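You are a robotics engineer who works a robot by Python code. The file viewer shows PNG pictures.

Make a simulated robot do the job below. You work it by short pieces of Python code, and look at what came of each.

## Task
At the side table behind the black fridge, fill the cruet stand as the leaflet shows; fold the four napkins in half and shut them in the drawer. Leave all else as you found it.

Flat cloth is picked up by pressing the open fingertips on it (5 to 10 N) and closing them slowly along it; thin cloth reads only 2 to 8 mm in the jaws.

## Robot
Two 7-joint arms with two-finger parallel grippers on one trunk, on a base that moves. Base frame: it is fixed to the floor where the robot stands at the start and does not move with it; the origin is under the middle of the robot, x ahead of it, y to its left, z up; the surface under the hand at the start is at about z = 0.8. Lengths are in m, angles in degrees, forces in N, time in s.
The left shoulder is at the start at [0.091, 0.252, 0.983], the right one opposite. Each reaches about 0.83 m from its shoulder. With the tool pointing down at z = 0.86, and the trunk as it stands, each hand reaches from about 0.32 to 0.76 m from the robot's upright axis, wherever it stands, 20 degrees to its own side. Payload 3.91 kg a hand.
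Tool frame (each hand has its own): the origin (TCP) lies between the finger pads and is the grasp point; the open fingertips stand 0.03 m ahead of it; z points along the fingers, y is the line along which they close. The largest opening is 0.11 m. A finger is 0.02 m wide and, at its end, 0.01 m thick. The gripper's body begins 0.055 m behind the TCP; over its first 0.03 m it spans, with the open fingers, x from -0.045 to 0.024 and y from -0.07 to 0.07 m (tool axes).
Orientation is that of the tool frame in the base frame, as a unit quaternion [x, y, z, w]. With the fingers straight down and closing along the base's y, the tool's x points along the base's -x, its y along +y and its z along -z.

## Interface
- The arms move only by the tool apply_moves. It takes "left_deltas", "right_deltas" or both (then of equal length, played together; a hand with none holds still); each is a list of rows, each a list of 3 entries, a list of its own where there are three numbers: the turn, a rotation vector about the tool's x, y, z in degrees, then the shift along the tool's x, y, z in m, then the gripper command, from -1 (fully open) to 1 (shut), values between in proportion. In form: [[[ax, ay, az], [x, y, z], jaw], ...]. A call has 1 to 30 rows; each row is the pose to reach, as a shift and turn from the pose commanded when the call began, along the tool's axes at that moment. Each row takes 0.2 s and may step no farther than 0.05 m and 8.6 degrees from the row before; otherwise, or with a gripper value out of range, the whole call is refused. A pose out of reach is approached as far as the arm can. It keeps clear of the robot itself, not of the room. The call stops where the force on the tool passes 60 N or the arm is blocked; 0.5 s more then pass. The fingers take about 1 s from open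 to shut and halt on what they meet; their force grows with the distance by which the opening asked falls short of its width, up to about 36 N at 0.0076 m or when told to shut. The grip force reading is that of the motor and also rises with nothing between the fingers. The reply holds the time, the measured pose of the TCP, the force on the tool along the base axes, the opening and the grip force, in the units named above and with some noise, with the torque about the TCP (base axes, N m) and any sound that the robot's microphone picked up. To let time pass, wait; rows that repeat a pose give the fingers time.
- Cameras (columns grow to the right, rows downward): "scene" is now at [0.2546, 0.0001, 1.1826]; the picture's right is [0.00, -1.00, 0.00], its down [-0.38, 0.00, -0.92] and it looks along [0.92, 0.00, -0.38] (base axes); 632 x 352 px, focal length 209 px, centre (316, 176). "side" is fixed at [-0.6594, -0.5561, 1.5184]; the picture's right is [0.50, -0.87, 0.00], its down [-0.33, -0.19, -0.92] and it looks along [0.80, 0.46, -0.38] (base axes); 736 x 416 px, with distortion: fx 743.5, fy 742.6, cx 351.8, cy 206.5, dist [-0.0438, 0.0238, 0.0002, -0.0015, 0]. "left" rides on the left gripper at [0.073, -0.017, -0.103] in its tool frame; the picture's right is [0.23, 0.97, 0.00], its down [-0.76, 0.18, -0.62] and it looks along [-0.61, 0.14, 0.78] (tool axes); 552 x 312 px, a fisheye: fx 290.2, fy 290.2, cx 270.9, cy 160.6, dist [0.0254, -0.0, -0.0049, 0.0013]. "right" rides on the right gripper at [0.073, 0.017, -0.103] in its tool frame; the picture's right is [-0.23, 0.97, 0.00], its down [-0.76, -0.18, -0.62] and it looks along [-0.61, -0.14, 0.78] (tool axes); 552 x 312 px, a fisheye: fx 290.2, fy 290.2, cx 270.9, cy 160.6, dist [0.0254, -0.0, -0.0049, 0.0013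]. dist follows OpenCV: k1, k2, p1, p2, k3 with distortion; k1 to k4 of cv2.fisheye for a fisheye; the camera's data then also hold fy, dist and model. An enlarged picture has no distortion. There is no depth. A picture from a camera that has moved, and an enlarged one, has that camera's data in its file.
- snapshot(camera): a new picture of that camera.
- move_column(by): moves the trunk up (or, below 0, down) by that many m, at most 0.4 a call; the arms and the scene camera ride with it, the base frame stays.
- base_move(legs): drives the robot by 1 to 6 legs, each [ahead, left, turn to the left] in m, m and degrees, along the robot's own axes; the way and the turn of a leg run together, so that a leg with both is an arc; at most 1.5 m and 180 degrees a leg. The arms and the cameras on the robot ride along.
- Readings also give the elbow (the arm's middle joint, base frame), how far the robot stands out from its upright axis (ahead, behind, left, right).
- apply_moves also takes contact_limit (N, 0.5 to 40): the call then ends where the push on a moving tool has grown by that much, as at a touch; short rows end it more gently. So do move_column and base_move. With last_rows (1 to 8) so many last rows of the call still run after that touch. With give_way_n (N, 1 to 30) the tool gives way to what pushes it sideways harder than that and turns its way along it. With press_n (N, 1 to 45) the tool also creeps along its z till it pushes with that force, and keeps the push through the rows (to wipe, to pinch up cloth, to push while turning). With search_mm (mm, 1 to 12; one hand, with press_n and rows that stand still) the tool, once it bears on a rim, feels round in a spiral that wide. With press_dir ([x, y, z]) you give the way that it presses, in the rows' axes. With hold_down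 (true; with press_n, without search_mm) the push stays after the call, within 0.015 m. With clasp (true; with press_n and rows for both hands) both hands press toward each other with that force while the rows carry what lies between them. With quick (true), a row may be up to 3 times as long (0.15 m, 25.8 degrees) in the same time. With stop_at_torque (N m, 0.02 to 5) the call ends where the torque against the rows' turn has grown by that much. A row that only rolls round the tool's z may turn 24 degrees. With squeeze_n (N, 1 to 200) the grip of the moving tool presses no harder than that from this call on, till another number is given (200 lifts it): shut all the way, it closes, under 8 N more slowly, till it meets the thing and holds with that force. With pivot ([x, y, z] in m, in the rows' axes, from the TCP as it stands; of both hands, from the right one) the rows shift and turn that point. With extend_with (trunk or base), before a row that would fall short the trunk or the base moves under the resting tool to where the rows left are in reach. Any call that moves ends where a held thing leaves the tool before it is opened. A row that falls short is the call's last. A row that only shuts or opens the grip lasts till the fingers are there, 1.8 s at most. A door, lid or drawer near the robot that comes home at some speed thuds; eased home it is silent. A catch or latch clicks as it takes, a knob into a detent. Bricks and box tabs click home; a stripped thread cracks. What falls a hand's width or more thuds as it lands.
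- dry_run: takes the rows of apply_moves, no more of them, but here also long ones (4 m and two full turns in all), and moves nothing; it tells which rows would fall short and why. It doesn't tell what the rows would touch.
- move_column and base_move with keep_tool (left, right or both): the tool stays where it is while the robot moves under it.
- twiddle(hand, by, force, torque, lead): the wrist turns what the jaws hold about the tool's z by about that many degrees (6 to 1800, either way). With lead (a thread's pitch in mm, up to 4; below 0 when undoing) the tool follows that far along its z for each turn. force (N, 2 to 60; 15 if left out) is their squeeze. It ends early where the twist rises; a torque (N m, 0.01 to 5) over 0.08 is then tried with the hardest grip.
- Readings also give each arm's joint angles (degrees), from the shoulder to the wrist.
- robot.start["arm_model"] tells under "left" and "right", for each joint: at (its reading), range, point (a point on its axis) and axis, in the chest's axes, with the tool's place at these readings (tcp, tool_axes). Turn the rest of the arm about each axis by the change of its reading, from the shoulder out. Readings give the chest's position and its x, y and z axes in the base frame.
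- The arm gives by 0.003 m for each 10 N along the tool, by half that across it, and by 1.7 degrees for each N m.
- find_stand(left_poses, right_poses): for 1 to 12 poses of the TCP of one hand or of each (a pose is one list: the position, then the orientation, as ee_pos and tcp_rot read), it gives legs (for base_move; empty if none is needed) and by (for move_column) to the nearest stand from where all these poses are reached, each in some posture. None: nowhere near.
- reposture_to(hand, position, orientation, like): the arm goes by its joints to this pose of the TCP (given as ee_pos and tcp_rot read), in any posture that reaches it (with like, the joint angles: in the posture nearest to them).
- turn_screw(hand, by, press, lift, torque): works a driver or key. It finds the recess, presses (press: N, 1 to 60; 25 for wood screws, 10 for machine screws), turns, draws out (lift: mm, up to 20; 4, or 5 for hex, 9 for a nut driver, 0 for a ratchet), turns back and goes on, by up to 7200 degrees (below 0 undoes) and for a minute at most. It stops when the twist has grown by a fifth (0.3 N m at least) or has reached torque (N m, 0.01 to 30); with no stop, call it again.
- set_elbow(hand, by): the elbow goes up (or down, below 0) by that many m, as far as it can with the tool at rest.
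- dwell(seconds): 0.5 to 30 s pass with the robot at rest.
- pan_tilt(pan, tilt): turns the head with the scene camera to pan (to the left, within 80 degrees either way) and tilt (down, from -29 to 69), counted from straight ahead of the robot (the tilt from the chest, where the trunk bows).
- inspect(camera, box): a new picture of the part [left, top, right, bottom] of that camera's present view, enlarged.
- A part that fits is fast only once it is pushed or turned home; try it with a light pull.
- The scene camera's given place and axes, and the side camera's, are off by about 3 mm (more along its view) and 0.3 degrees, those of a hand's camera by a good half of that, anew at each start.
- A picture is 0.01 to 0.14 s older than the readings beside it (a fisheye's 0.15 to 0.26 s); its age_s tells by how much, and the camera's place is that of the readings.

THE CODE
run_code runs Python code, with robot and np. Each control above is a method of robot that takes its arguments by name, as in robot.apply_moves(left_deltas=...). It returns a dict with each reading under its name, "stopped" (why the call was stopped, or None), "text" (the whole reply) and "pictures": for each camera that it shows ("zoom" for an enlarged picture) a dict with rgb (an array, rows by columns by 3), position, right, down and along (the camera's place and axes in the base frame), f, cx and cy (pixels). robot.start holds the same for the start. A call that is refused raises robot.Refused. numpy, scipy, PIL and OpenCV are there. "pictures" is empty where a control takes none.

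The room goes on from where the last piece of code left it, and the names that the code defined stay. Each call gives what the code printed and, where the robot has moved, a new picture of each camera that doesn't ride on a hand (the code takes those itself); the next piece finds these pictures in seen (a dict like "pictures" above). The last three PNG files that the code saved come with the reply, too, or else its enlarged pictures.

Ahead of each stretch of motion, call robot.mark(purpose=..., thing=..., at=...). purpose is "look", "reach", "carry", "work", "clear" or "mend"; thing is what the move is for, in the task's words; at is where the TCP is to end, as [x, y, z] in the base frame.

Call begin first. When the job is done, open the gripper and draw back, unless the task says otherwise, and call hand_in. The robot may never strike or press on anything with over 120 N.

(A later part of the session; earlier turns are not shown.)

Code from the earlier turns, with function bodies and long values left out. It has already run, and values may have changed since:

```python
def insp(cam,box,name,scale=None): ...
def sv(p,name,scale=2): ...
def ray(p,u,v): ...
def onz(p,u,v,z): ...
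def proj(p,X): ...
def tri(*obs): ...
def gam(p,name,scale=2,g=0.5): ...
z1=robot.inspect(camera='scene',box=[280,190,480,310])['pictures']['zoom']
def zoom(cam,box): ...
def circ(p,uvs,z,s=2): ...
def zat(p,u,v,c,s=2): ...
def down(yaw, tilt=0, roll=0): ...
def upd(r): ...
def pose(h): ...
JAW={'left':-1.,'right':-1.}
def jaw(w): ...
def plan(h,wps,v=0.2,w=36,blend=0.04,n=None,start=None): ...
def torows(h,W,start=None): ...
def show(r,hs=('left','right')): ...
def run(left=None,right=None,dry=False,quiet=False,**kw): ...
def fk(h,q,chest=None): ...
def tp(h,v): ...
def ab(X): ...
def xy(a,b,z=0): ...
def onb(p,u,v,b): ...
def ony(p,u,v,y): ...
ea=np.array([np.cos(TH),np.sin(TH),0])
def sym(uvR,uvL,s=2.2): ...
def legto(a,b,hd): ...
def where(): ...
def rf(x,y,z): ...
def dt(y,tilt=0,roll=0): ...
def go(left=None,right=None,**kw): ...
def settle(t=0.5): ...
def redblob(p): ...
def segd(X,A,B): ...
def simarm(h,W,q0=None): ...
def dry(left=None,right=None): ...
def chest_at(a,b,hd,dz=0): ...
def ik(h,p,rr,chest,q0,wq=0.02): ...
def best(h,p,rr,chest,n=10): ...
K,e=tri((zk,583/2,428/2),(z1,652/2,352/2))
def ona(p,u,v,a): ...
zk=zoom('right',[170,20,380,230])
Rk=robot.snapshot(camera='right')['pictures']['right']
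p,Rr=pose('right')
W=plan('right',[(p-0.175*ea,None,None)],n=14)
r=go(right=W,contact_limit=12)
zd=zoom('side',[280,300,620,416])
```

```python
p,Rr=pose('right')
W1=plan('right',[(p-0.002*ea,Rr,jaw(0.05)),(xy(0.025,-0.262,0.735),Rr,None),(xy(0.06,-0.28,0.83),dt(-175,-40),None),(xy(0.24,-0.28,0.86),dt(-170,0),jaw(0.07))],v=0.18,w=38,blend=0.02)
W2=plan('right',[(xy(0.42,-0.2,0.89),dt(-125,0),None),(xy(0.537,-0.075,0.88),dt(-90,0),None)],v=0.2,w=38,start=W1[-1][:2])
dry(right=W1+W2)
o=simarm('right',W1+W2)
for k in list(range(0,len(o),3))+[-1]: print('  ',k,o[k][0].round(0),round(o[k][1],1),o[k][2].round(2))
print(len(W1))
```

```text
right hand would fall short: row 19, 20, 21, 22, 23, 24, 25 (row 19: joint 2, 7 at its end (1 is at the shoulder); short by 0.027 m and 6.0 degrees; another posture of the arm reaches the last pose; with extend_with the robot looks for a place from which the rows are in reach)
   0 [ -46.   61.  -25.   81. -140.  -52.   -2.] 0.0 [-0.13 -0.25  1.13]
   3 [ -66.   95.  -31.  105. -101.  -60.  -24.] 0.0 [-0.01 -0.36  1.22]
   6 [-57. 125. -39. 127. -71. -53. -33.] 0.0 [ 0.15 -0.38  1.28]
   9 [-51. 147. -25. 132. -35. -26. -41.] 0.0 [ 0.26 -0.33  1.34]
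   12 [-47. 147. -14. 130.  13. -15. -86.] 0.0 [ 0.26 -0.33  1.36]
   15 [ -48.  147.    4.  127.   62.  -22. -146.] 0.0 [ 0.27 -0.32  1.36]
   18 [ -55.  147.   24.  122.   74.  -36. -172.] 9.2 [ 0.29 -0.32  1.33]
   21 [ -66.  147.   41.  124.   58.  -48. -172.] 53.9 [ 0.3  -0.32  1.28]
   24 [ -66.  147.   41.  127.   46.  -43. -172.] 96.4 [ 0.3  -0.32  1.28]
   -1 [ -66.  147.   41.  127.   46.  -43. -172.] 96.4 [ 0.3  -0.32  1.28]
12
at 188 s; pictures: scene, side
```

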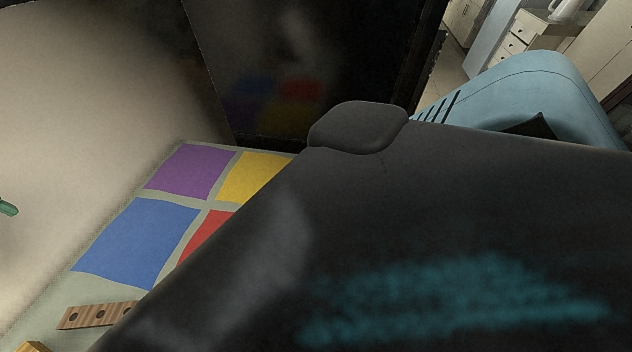

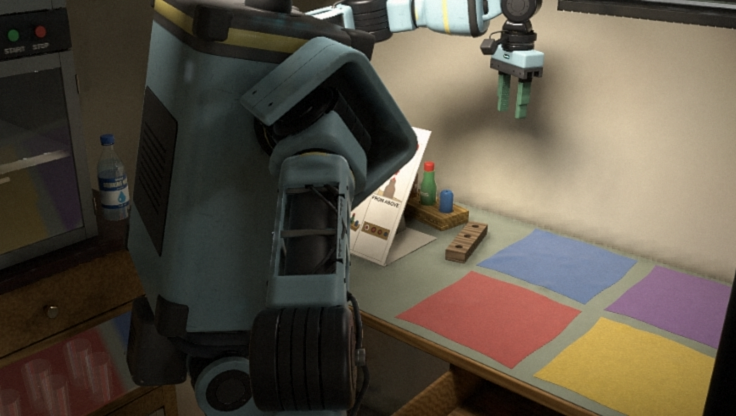

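```python
def trial(wps,**kw):
    W=plan('right',wps,**kw); dry(right=W); o=simarm('right',W)
    for k in list(range(0,len(o),3))+[-1]: print('  ',k,ab(W[k][0]).round(2),o[k][0].round(0),round(o[k][1],1),o[k][2].round(2))
    return W
W=trial([(p-0.002*ea,Rr,jaw(0.05)),(xy(0.025,-0.262,0.735),Rr,None),(xy(0.04,-0.27,0.82),dt(-180,-72),None),(xy(0.30,-0.27,0.83),dt(-180,-62),jaw(0.07)),(xy(0.43,-0.21,0.88),dt(-160,-25),None),(xy(0.537,-0.075,0.88),dt(-90,0),None)],v=0.2,w=38,blend=0.02)
```

```text
every row is in reach
   0 [ 0.04 -0.26  0.72] [ -47.   61.  -25.   81. -140.  -52.   -2.] 0.0 [-0.13 -0.25  1.13]
   3 [ 0.05 -0.27  0.82] [ -66.   69.  -14.   92. -133.  -69.   -6.] 0.0 [-0.12 -0.28  1.19]
   6 [ 0.16 -0.27  0.82] [ -64.   79.   -9.  108. -116.  -52.  -17.] 0.0 [-0.08 -0.32  1.2 ]
   9 [ 0.28 -0.27  0.83] [ -41.   72.   -9.  116. -102.  -22.  -30.] 0.0 [-0.08 -0.31  1.15]
   12 [ 0.36 -0.24  0.85] [  15.   81.  -53.  125.    1.  -19. -123.] 0.0 [-0.01 -0.35  1.17]
   15 [ 0.43 -0.21  0.88] [  45.   67.  -62.  123.   54.  -54. -169.] 0.0 [ 0.07 -0.36  1.12]
   18 [ 0.46 -0.17  0.88] [  98.   54. -120.  118.   64.  -45. -172.] 0.0 [ 0.2  -0.37  1.21]
   21 [ 0.49 -0.13  0.88] [ 119.   25. -147.  114.   72.  -29. -172.] 8.4 [ 0.34 -0.29  1.31]
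   24 [ 0.53 -0.09  0.88] [ 120.    9. -147.  114.   68.  -33. -172.] 41.3 [ 0.39 -0.22  1.32]
   -1 [ 0.54 -0.08  0.88] [ 120.    5. -147.  114.   66.  -34. -172.] 54.7 [ 0.4  -0.2   1.32]
at 188 s; pictures: scene, side
```

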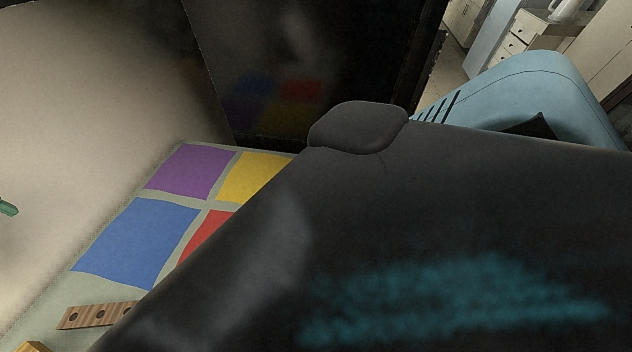

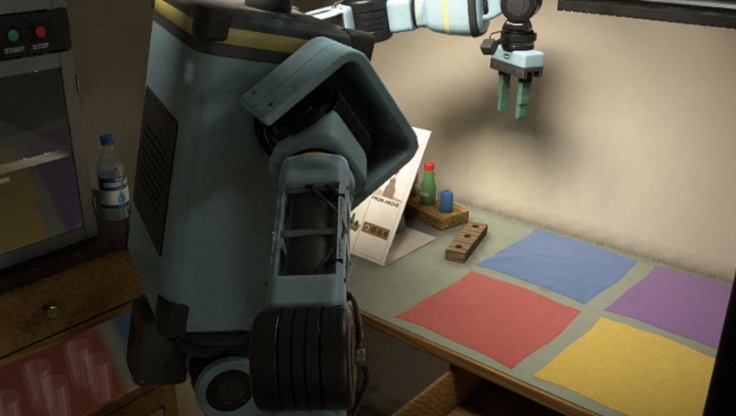

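```python
robot.mark(purpose="clear",thing="drawer knob",at=list(xy(0.04,-0.27,0.82)))
r=run(right=[(p+0.006*ea,Rr,1.0),(p+0.006*ea,Rr,jaw(0.05))],quiet=True)
robot.mark(purpose="reach",thing="red napkin",at=list(xy(0.537,-0.075,0.83)))
W=plan('right',[(xy(0.025,-0.262,0.735),Rr,None),(xy(0.04,-0.27,0.825),dt(-180,-70),None),(xy(0.30,-0.27,0.84),dt(-180,-60),jaw(0.07))],v=0.2,w=38,blend=0.02)
r=go(right=W); where()
Rd=robot.snapshot(camera='right')['pictures']['right']; gam(Rd,'b.png',2.4,0.6)
Ld=robot.snapshot(camera='left')['pictures']['left']; gam(Ld,'a.png',2.4,0.7)
```

```text
t=191.9 stopped=None base=[0.2323, 0.147, -35.7]
 right: p=[0.2434, -0.3227, 0.8387] yaw=169.1 z=[ 0.851 -0.164 -0.499] F=[1.8, -1.9, 0.6] T=[0.13, 0.18, 0.2] open=0.0703 g=0.1 elbow=[-0.1089, -0.3229, 1.174] q=[-28.9, 81.0, -23.1, 118.7, -82.7, -26.1, -42.4]
  >> right joints allow a turn about the tool's z of: [360.0, -130.0]
axis [0.2    0.1886] hd -24.7 chest [0.1994 0.1867 1.2449] out [0.63, 0.28, 0.37, 0.65]
  left tcp [0.76   0.0362 1.1496] sh [0.3232 0.4071 1.2406] el [0.6398 0.3156 1.2958] wr [0.76   0.0349 1.3404]
  right tcp [ 0.3005 -0.2703  0.8387] sh [ 0.1112 -0.0502  1.2406] el [-0.0456 -0.3378  1.1745] wr [ 0.1359 -0.2707  0.934 ]
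at 192 s; pictures: scene, side, b.png, a.png
```

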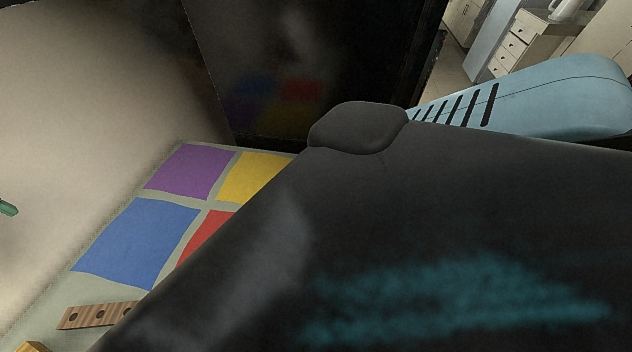

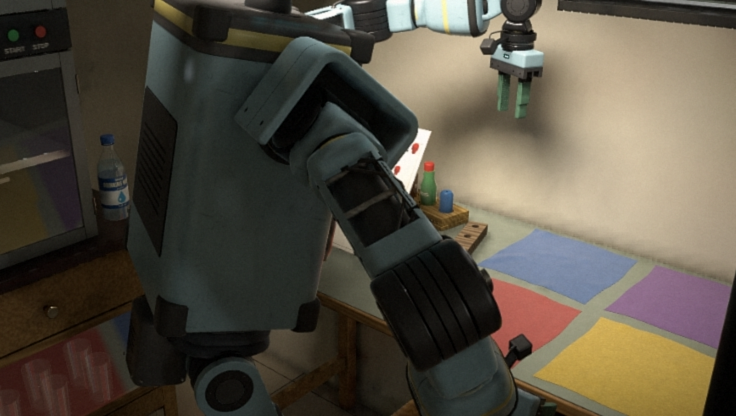

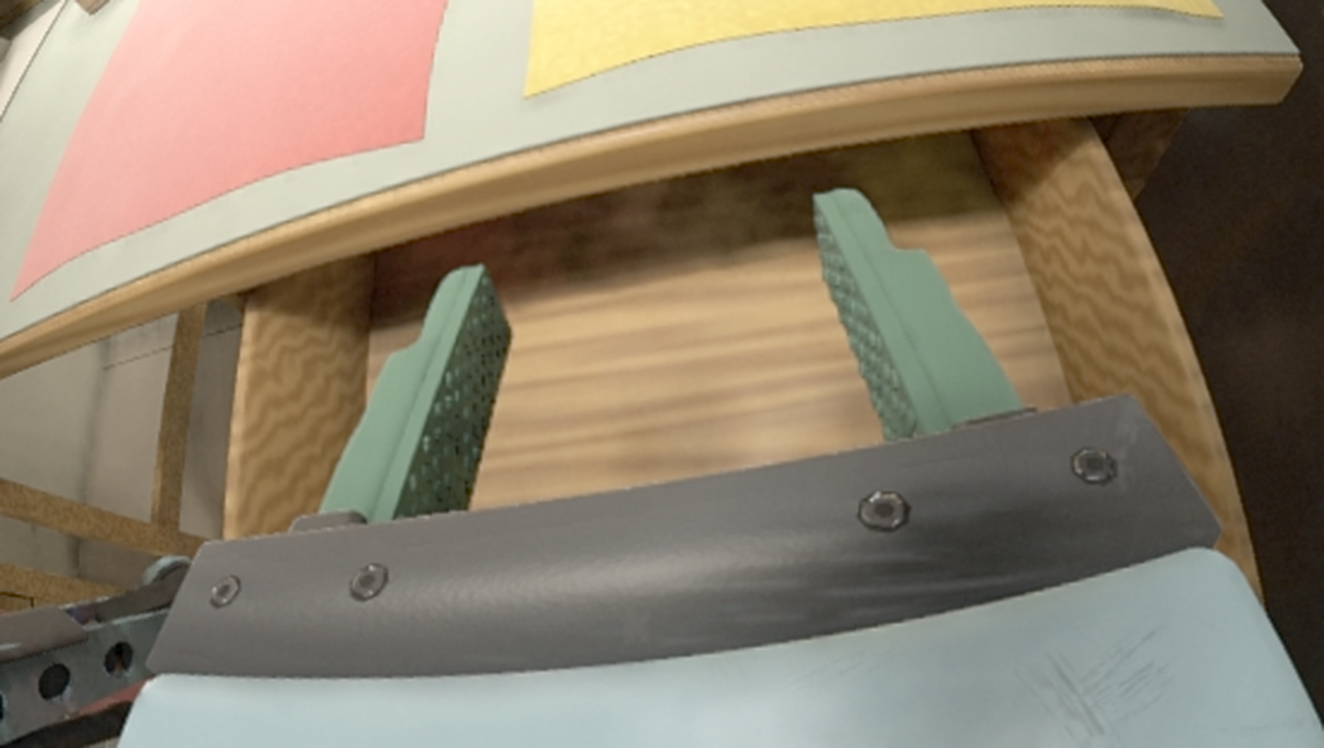

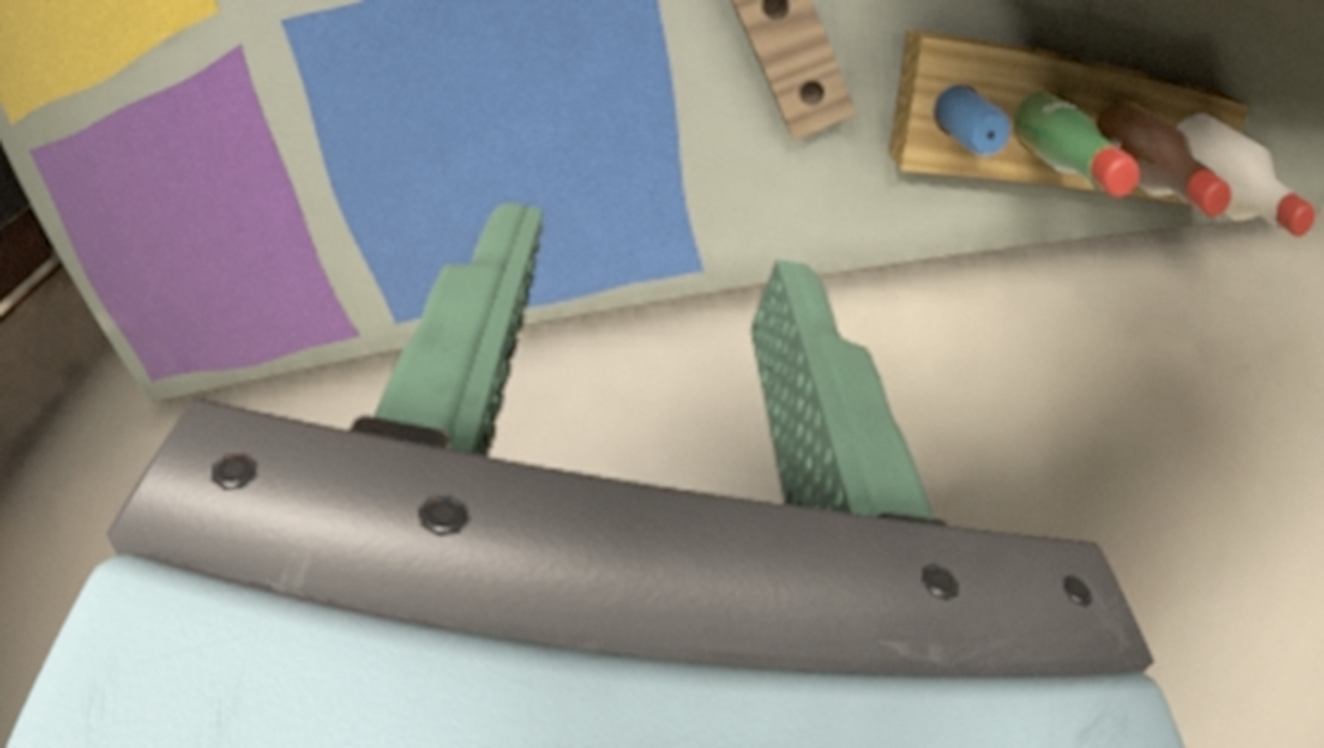

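```python
for z in (0.645,0.655,0.665): print(z,[ab(onz(Rd,u/2.4,v/2.4,z))[:2] for u,v in [(373,258),(366,390),(975,135),(1070,395)]])
for z in (0.74,0.75,0.76): print(z,[ab(onz(Rd,u/2.4,v/2.4,z))[:2] for u,v in [(246,295),(236,535),(1088,120),(1215,440)]])
print('side cam',[ (z,ab(onz(zd,650/1.7,636/1.7,z))[:2]) for z in (0.645,0.655,0.665)],[ (z,ab(onz(zd,620/1.7,505/1.7,z))[:2]) for z in (0.74,0.75,0.76)])
print('red',[ab(onz(Rd,u/2.4,v/2.4,0.8005))[:2] for u,v in [(10,302),(422,139),(524,97),(1224,17)]])
print('red side',[ab(onz(zd,u/1.7,v/1.7,0.8005))[:2] for u,v in [(417,305),(849,496),(1106,285),(701,135),(925,523),(1181,306)]])
print('L',[ab(onz(Ld,u/2.4,v/2.4,0.8005))[:2] for u,v in [(283,20),(398,323),(703,271),(242,44),(31,151),(153,380),(358,335),(10,124)]])
for nm,ya,yb in (('to -90',-160,-90),('to +90',-200,-270)):
    print(nm); W=trial([(xy(0.42,-0.21,0.88),dt(ya,-28),None),(xy(0.537,-0.075,0.875),dt(yb,0),None)],v=0.2,w=38,blend=0.02)
```

```text
0.645 [array([ 0.4882, -0.0786]), array([ 0.4   , -0.0801]), array([ 0.4872, -0.4423]), array([ 0.329 , -0.4398])]
0.655 [array([ 0.4804, -0.0854]), array([ 0.395 , -0.0868]), array([ 0.4794, -0.4373]), array([ 0.3263, -0.4349])]
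0.665 [array([ 0.4726, -0.0922]), array([ 0.39  , -0.0936]), array([ 0.4716, -0.4323]), array([ 0.3237, -0.43  ])]
0.74 [array([ 0.4149, -0.0702]), array([ 0.3014, -0.0793]), array([ 0.4144, -0.4483]), array([ 0.2772, -0.4447])]
0.75 [array([ 0.407 , -0.0804]), array([ 0.2989, -0.0891]), array([ 0.4066, -0.4408]), array([ 0.2758, -0.4374])]
0.76 [array([ 0.3991, -0.0906]), array([ 0.2963, -0.0989]), array([ 0.3987, -0.4334]), array([ 0.2744, -0.4301])]
side cam [(0.645, array([ 0.4404, -0.0791])), (0.655, array([ 0.4291, -0.0859])), (0.665, array([ 0.4179, -0.0926]))] [(0.74, array([ 0.4087, -0.0765])), (0.75, array([ 0.3965, -0.0841])), (0.76, array([ 0.3843, -0.0918]))]
red [array([0.4152, 0.0533]), array([ 0.4105, -0.1984]), array([ 0.4162, -0.2349]), array([ 0.4108, -0.4898])]
red side [array([0.411 , 0.0523]), array([ 0.4085, -0.1969]), array([ 0.6593, -0.203 ]), array([0.6646, 0.0448]), array([ 0.4125, -0.2327]), array([ 0.6647, -0.2408])]
L [array([ 0.6839, -0.1965]), array([ 0.9343, -0.205 ]), array([0.941 , 0.0407]), array([ 0.6878, -0.2337]), array([ 0.6825, -0.4821]), array([ 0.9323, -0.4928]), array([ 0.9371, -0.2448]), array([ 0.6511, -0.4927])]
to -90
right hand would fall short: row 12, 13, 14, 15, 16, 17 (row 12: joint 3, 7 at its end (1 is at the shoulder); short by 0.017 m and 8.0 degrees; another posture of the arm reaches the last pose; with extend_with the robot looks for a place from which the rows are in reach)
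   0 [ 0.31 -0.27  0.84] [-25.  82. -24. 121. -73. -22. -52.] 0.0 [-0.04 -0.34  1.18]
   3 [ 0.38 -0.23  0.87] [  27.   79.  -58.  127.   31.  -28. -150.] 0.0 [ 0.01 -0.36  1.16]
   6 [ 0.43 -0.19  0.88] [  63.   67.  -82.  123.   56.  -51. -172.] 0.0 [ 0.1  -0.37  1.14]
   9 [ 0.47 -0.15  0.88] [ 111.   44. -136.  117.   67.  -36. -172.] 0.0 [ 0.25 -0.35  1.26]
   12 [ 0.5  -0.11  0.88] [ 119.   20. -147.  114.   70.  -30. -172.] 16.8 [ 0.35 -0.27  1.31]
   15 [ 0.53 -0.08  0.88] [ 119.    6. -147.  113.   66.  -34. -172.] 50.2 [ 0.4  -0.21  1.31]
   -1 [ 0.54 -0.08  0.88] [ 119.    5. -147.  113.   66.  -34. -172.] 54.7 [ 0.4  -0.2   1.31]
to +90
every row is in reach
   0 [ 0.31 -0.27  0.84] [-25.  81. -26. 122. -67. -25. -56.] 0.0 [-0.04 -0.34  1.17]
   3 [ 0.38 -0.23  0.87] [  14.   72.  -45.  132.   10.  -49. -117.] 0.0 [ 0.   -0.34  1.12]
   6 [ 0.43 -0.19  0.88] [  32.   52.  -48.  129.   27.  -83. -118.] 0.0 [ 0.09 -0.31  1.04]
   9 [ 0.47 -0.15  0.88] [  36.   36.  -47.  121.   28. -100. -102.] 0.0 [ 0.16 -0.27  0.99]
   12 [ 0.5  -0.11  0.88] [  39.   22.  -44.  111.   28. -110.  -86.] 0.0 [ 0.21 -0.21  0.97]
   15 [ 0.53 -0.08  0.88] [  41.   11.  -39.  100.   27. -114.  -72.] 0.0 [ 0.25 -0.16  0.96]
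   -1 [ 0.54 -0.08  0.88] [  41.   10.  -39.   99.   27. -115.  -70.] 0.0 [ 0.26 -0.16  0.96]
at 192 s; pictures: scene, side
```

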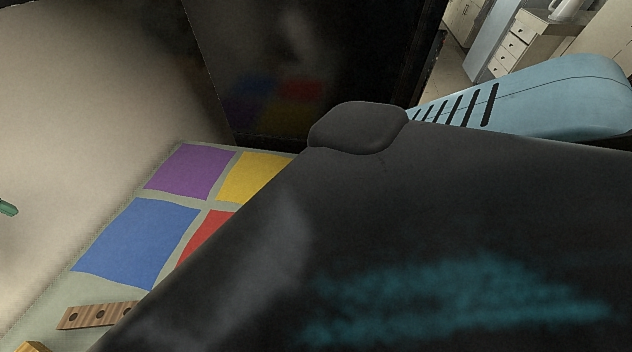

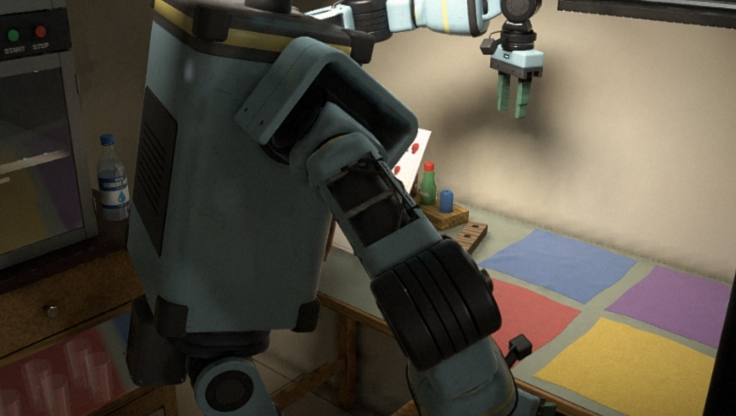

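```python
W=plan('right',[(xy(0.42,-0.21,0.875),dt(-200,-28),None),(xy(0.52,-0.09,0.87),dt(-262,-2),None),(xy(0.537,-0.0755,0.848),dt(-270,0),None)],v=0.2,w=38,blend=0.02)
r=go(right=W); r=settle(); where()
Rn=robot.snapshot(camera='right')['pictures']['right']; gam(Rn,'b.png',2.4,0.8)
```

```text
t=195.9 stopped=None base=[0.2323, 0.147, -35.7]
 right: p=[0.5127, -0.177, 0.8476] yaw=79.0 z=[-0.008  0.001 -1.   ] F=[-0.4, 0.1, -0.3] T=[0.01, -0.06, -0.01] open=0.0703 g=0.0 elbow=[0.218, -0.2409, 0.9792] q=[45.7, 15.9, -49.4, 95.7, 36.2, -105.8, -63.4]
  >> right joints allow a turn about the tool's z of: [140.0, -130.0]
axis [0.2    0.1886] hd -24.7 chest [0.1992 0.1868 1.2454] out [0.63, 0.28, 0.37, 0.4]
  left tcp [0.76   0.0363 1.1496] sh [0.3229 0.4072 1.2412] el [0.6396 0.3158 1.2958] wr [0.7604 0.0352 1.3396]
  right tcp [ 0.5372 -0.0759  0.8474] sh [ 0.1109 -0.05    1.2412] el [ 0.2599 -0.1954  0.9797] wr [ 0.5387 -0.076   1.0377]
at 196 s; pictures: scene, side, b.png
```

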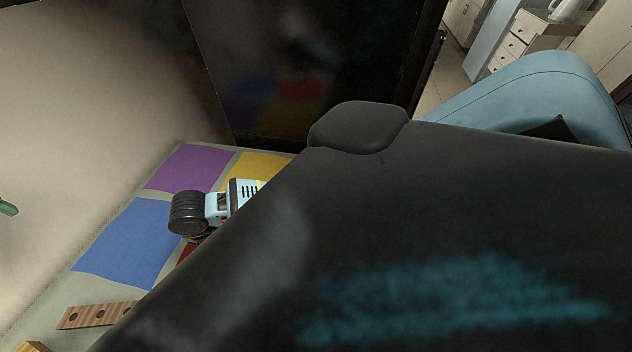

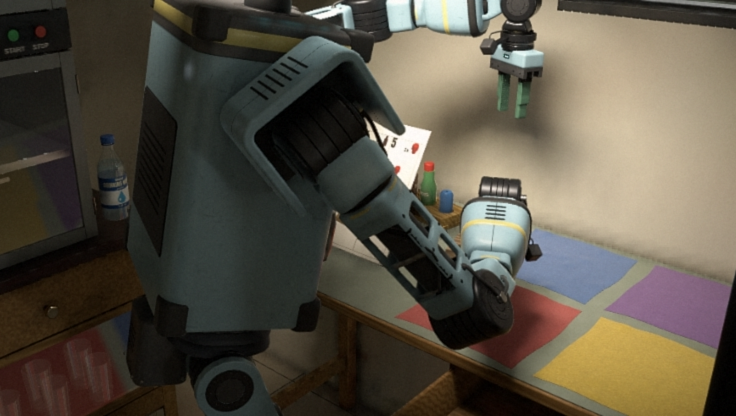

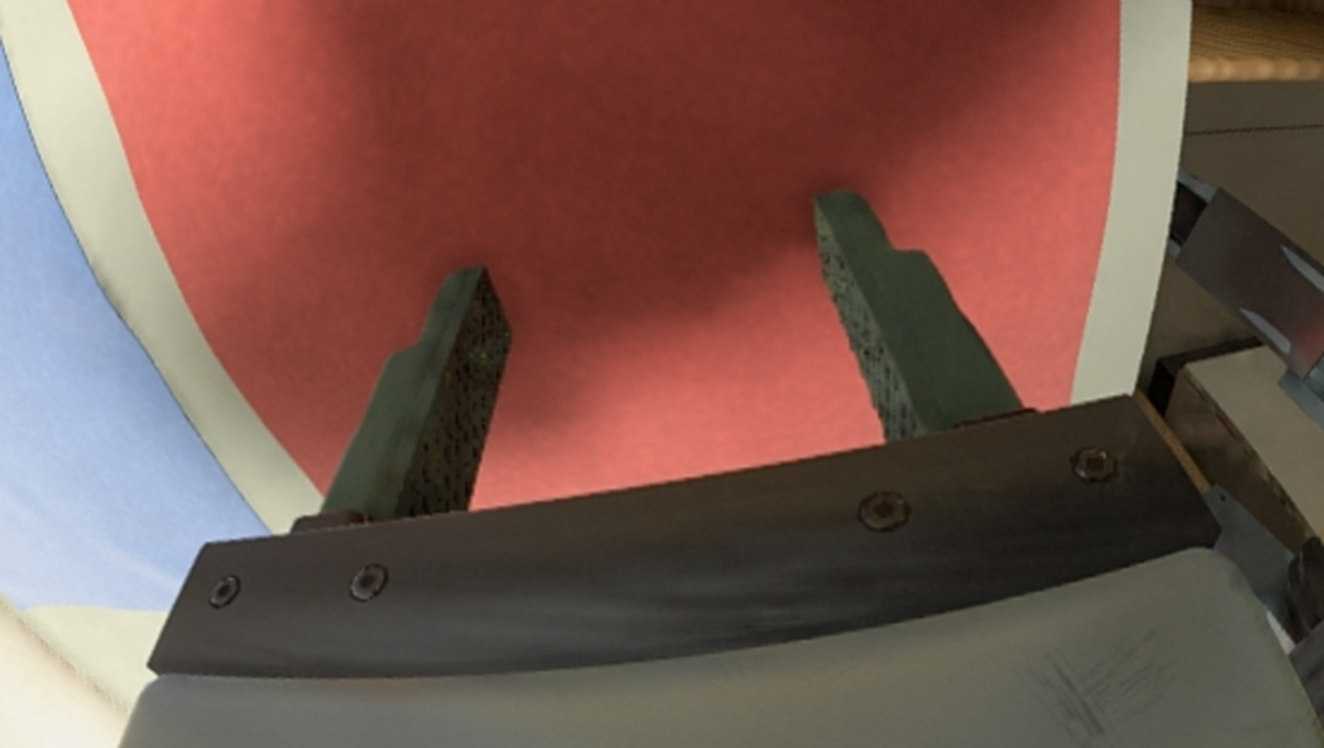

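```python
print([ab(onz(Rn,u/2.4,v/2.4,0.8005))[:2] for u,v in [(1121,5),(1112,190),(1074,395),(70,5),(135,180),(185,300),(315,485)]])
r=upd(robot.set_elbow(hand='right',by=0.2)); show(r,['right']); where()
```

```text
[array([ 0.4136, -0.1177]), array([ 0.4133, -0.0684]), array([0.4157, 0.0025]), array([ 0.659 , -0.1832]), array([ 0.6639, -0.1325]), array([ 0.6698, -0.0945]), array([ 0.667 , -0.0171])]
t=198.7 stopped=None base=[0.2323, 0.147, -35.7]
 right: p=[0.513, -0.1767, 0.8479] yaw=79.3 z=[-0.003  0.    -1.   ] F=[-0.3, 0.1, -0.4] T=[-0.01, -0.04, -0.01] open=0.0703 g=0.0 elbow=[0.2879, -0.3379, 1.1717] q=[92.0, 23.5, -112.1, 96.1, 76.8, -65.5, -37.8]
axis [0.2    0.1886] hd -24.7 chest [0.1996 0.1867 1.2444] out [0.63, 0.28, 0.37, 0.43]
  left tcp [0.7599 0.0362 1.1499] sh [0.3234 0.4071 1.2401] el [0.6401 0.3162 1.2955] wr [0.7602 0.0355 1.3402]
  right tcp [ 0.5373 -0.0756  0.8479] sh [ 0.1114 -0.0501  1.2401] el [ 0.3467 -0.2774  1.1719] wr [ 0.538  -0.0757  1.0377]
at 199 s; pictures: scene, side
```

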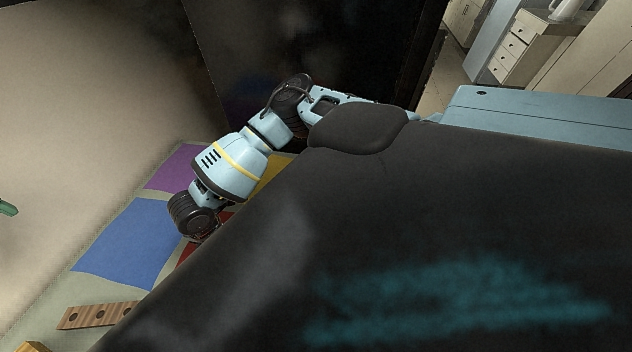

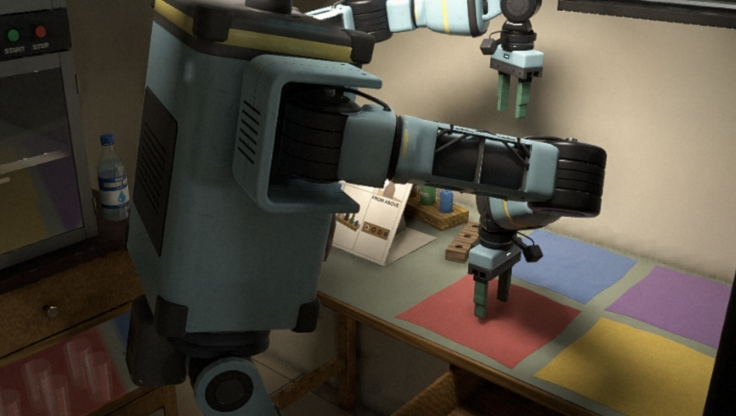

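```python
def pinch(h,c,Rr,w=0.07,f=7,z=0.834,nclose=10):
    W=plan(h,[([c[0],c[1],z],Rr,jaw(w))],v=0.08)
    r=go(**{h:W},quiet=True)
    js=[jaw(w)]*3+list(np.linspace(jaw(w),1,nclose+1)[1:])+[1.0]
    r=upd(robot.apply_moves(**{h+'_deltas':[[[0,0,0],[0,0,0],float(j)] for j in js]},press_n=f)); JAW[h]=1.0
    show(r,[h]); return r
robot.mark(purpose="work",thing="pinch up the red napkin at its middle",at=list(xy(0.5395,-0.0755,0.83)))
r=pinch('right',xy(0.5395,-0.0755),dt(-270))
Rn=robot.snapshot(camera='right')['pictures']['right']; gam(Rn,'b.png',2.4,0.8)
zd=zoom('side',[385,250,600,385]); gam(zd,'a.png',1.7,0.7)
```

```text
t=208.9 stopped=None base=[0.2323, 0.147, -35.7]
 right: p=[0.5147, -0.1769, 0.8337] yaw=78.7 z=[-0.002  0.006 -1.   ] F=[-4.3, 1.2, 7.0] T=[0.07, 0.04, 0.03] open=0.0078 g=4.8 elbow=[0.289, -0.3349, 1.1619] q=[90.1, 22.9, -112.0, 93.9, 75.9, -64.6, -38.3]
  >> left_mean force: [-0.54, 0.43, 0.26]
  >> right_mean force: [-2.38, 0.62, 6.92]
  >> right joints allow a turn about the tool's z of: [220.0, -130.0]
at 209 s; pictures: scene, side, b.png, a.png
```

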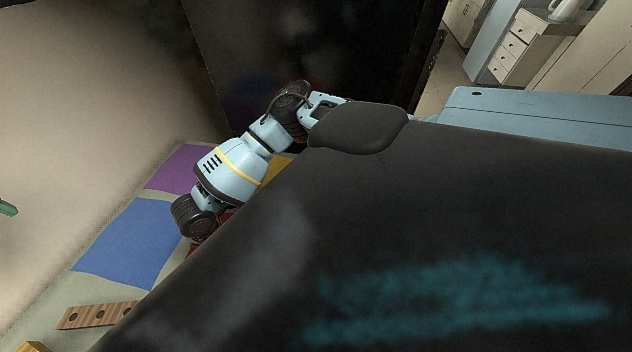

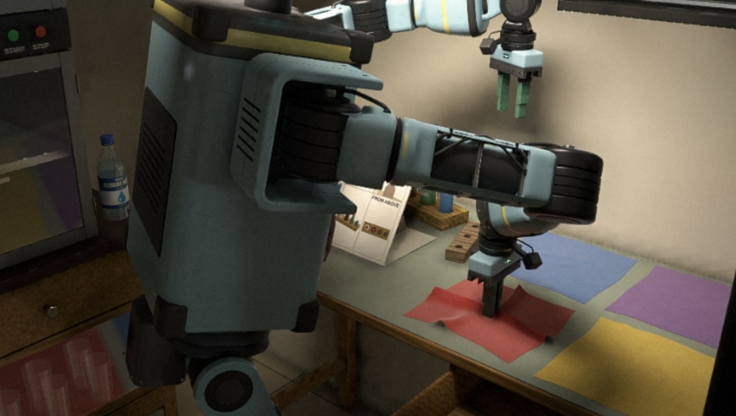

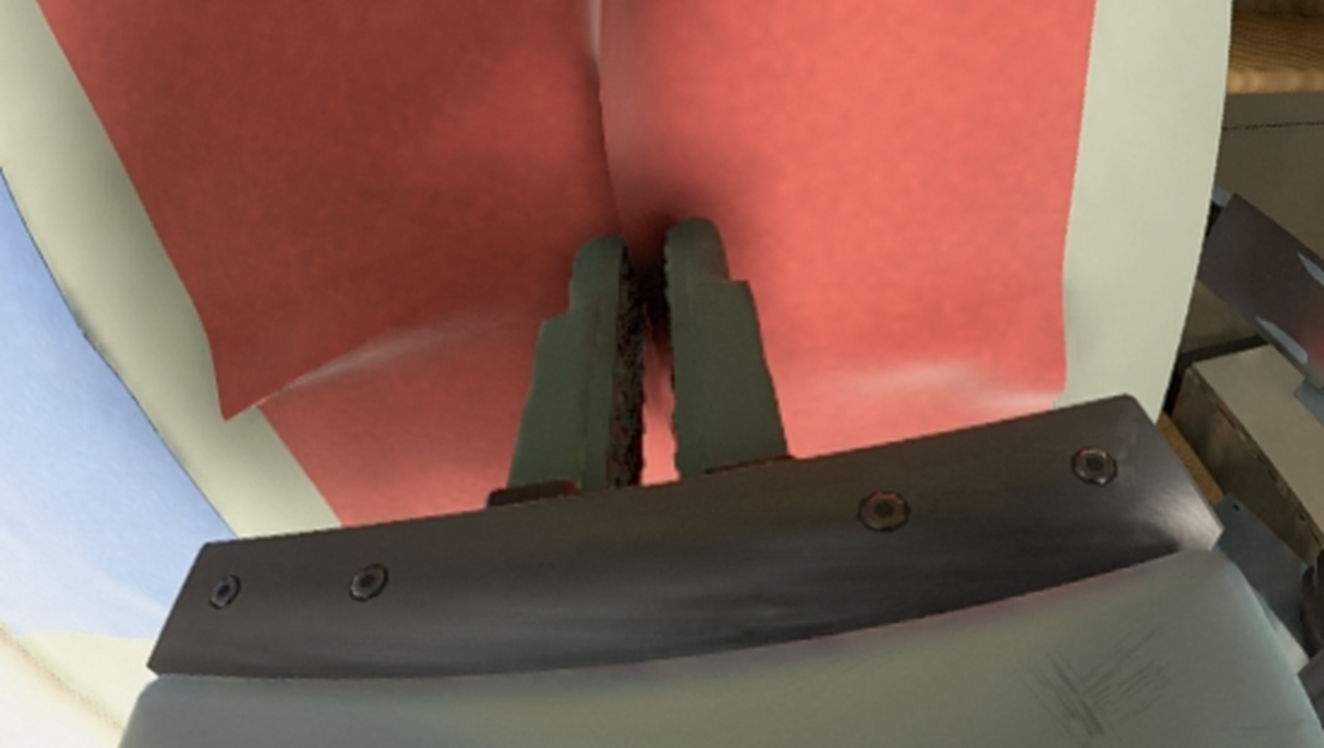

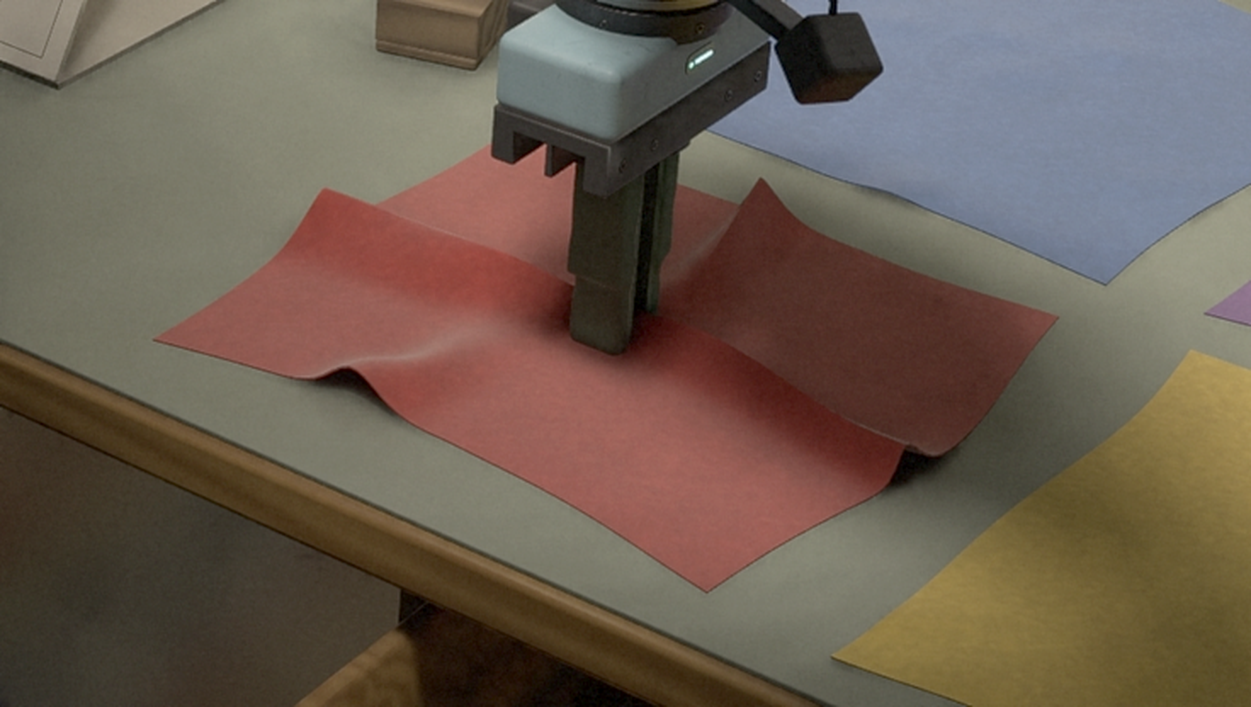

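```python
zn=zoom('right',[220,60,320,160]); gam(zn,'c.png',1.5,0.6)
rows=[[[0,0,0],[0,0,-d],1] for d in (0.0,0.003,0.008,0.015,0.023,0.031,0.038,0.043)]
r=upd(robot.apply_moves(right_deltas=rows)); show(r,['right'])
Rn=robot.snapshot(camera='right')['pictures']['right']; gam(Rn,'b.png',2.4,0.8)
zd=zoom('side',[385,250,600,385]); gam(zd,'a.png',1.7,0.7)
```

```text
t=210.9 stopped=None base=[0.2323, 0.147, -35.7]
 right: p=[0.5153, -0.177, 0.8743] yaw=78.7 z=[-0.004  0.005 -1.   ] F=[-0.1, 0.1, -0.7] T=[0.0, 0.0, -0.01] open=0.002 g=29.7 elbow=[0.284, -0.3429, 1.1828] q=[93.8, 24.7, -109.7, 98.3, 78.4, -68.4, -37.4]
  >> right joints allow a turn about the tool's z of: [240.0, -130.0]
at 211 s; pictures: scene, side, c.png, b.png, a.png
```

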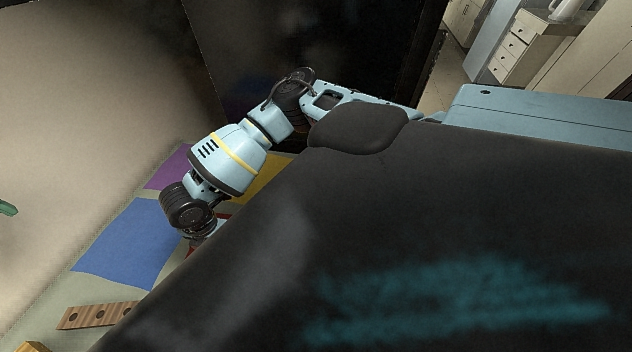

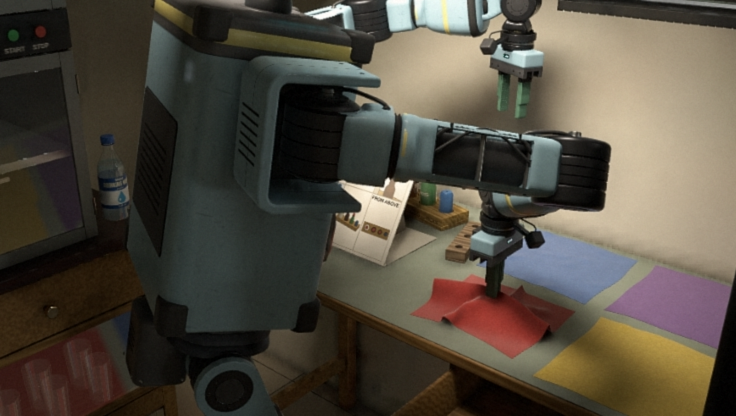

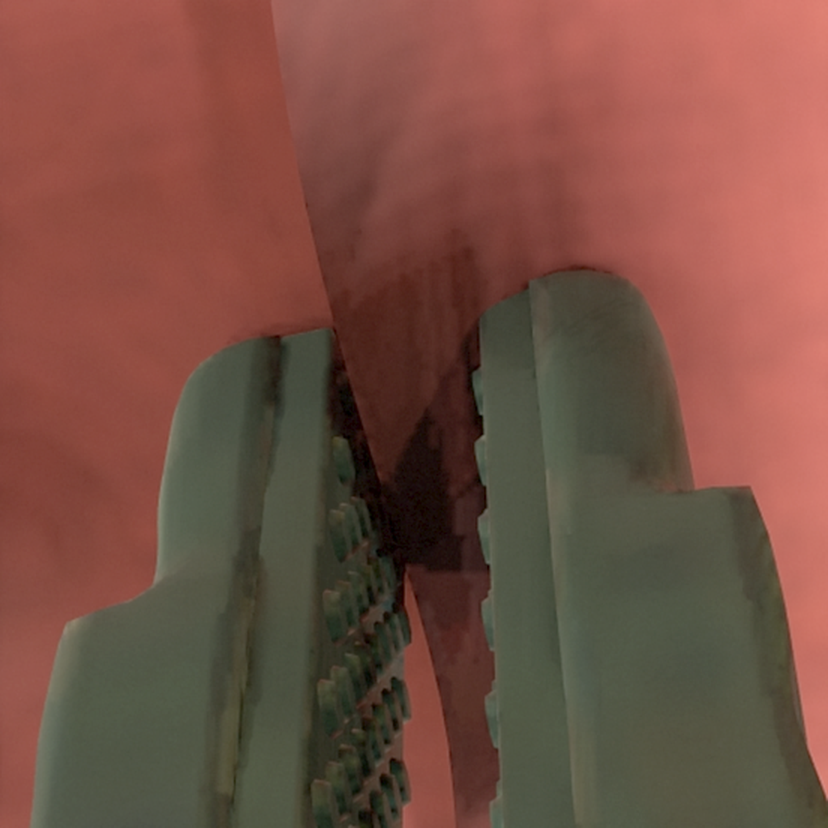

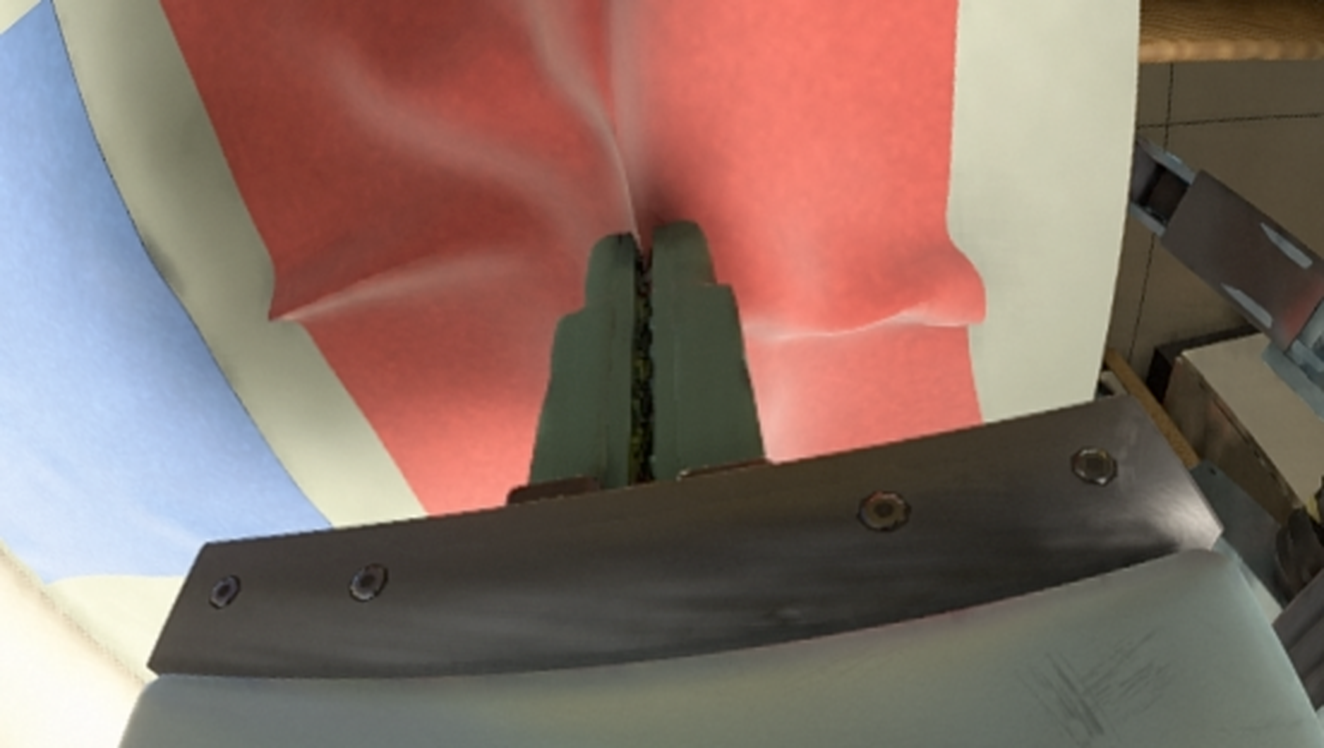

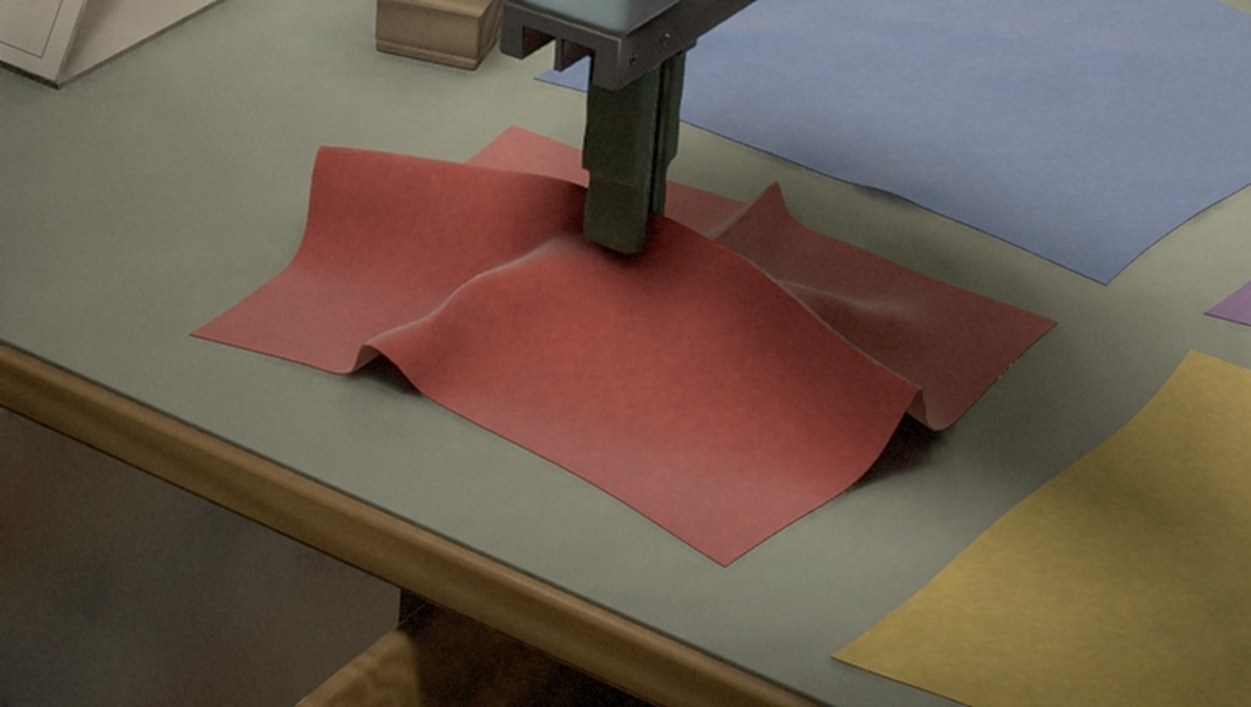

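```python
robot.mark(purpose="mend",thing="lay the red napkin flat again",at=list(xy(0.5395,-0.0755,0.834)))
p,Rr=pose('right')
W=plan('right',[([p[0],p[1],0.8335],Rr,None)],n=5)
q=W[-1][0]
W+=[(q,Rr,jaw(0.03)),(q,Rr,jaw(0.06))]
r=run(right=W)
r=run(right=plan('right',[(q+[0,0,0.06],Rr,None)],n=4),quiet=True)
Rn=robot.snapshot(camera='right')['pictures']['right']; gam(Rn,'b.png',2.4,0.8)
zd=zoom('side',[385,250,600,385]); gam(zd,'a.png',1.7,0.7)
```

```text
t=212.8 stopped=None base=[0.2323, 0.147, -35.7]
 right: p=[0.5146, -0.1769, 0.8337] yaw=78.8 z=[-0.001  0.004 -1.   ] F=[-3.0, 0.6, 4.1] T=[0.0, -0.11, 0.01] open=0.0591 g=0.0 elbow=[0.2881, -0.335, 1.1619] q=[89.9, 22.9, -111.9, 93.9, 75.7, -64.7, -38.3]
  >> left_mean force: [-0.53, 0.43, 0.21]
  >> right_mean force: [-2.08, 0.43, 3.36]
  >> right joints allow a turn about the tool's z of: [220.0, -130.0]
at 214 s; pictures: scene, side, b.png, a.png
```

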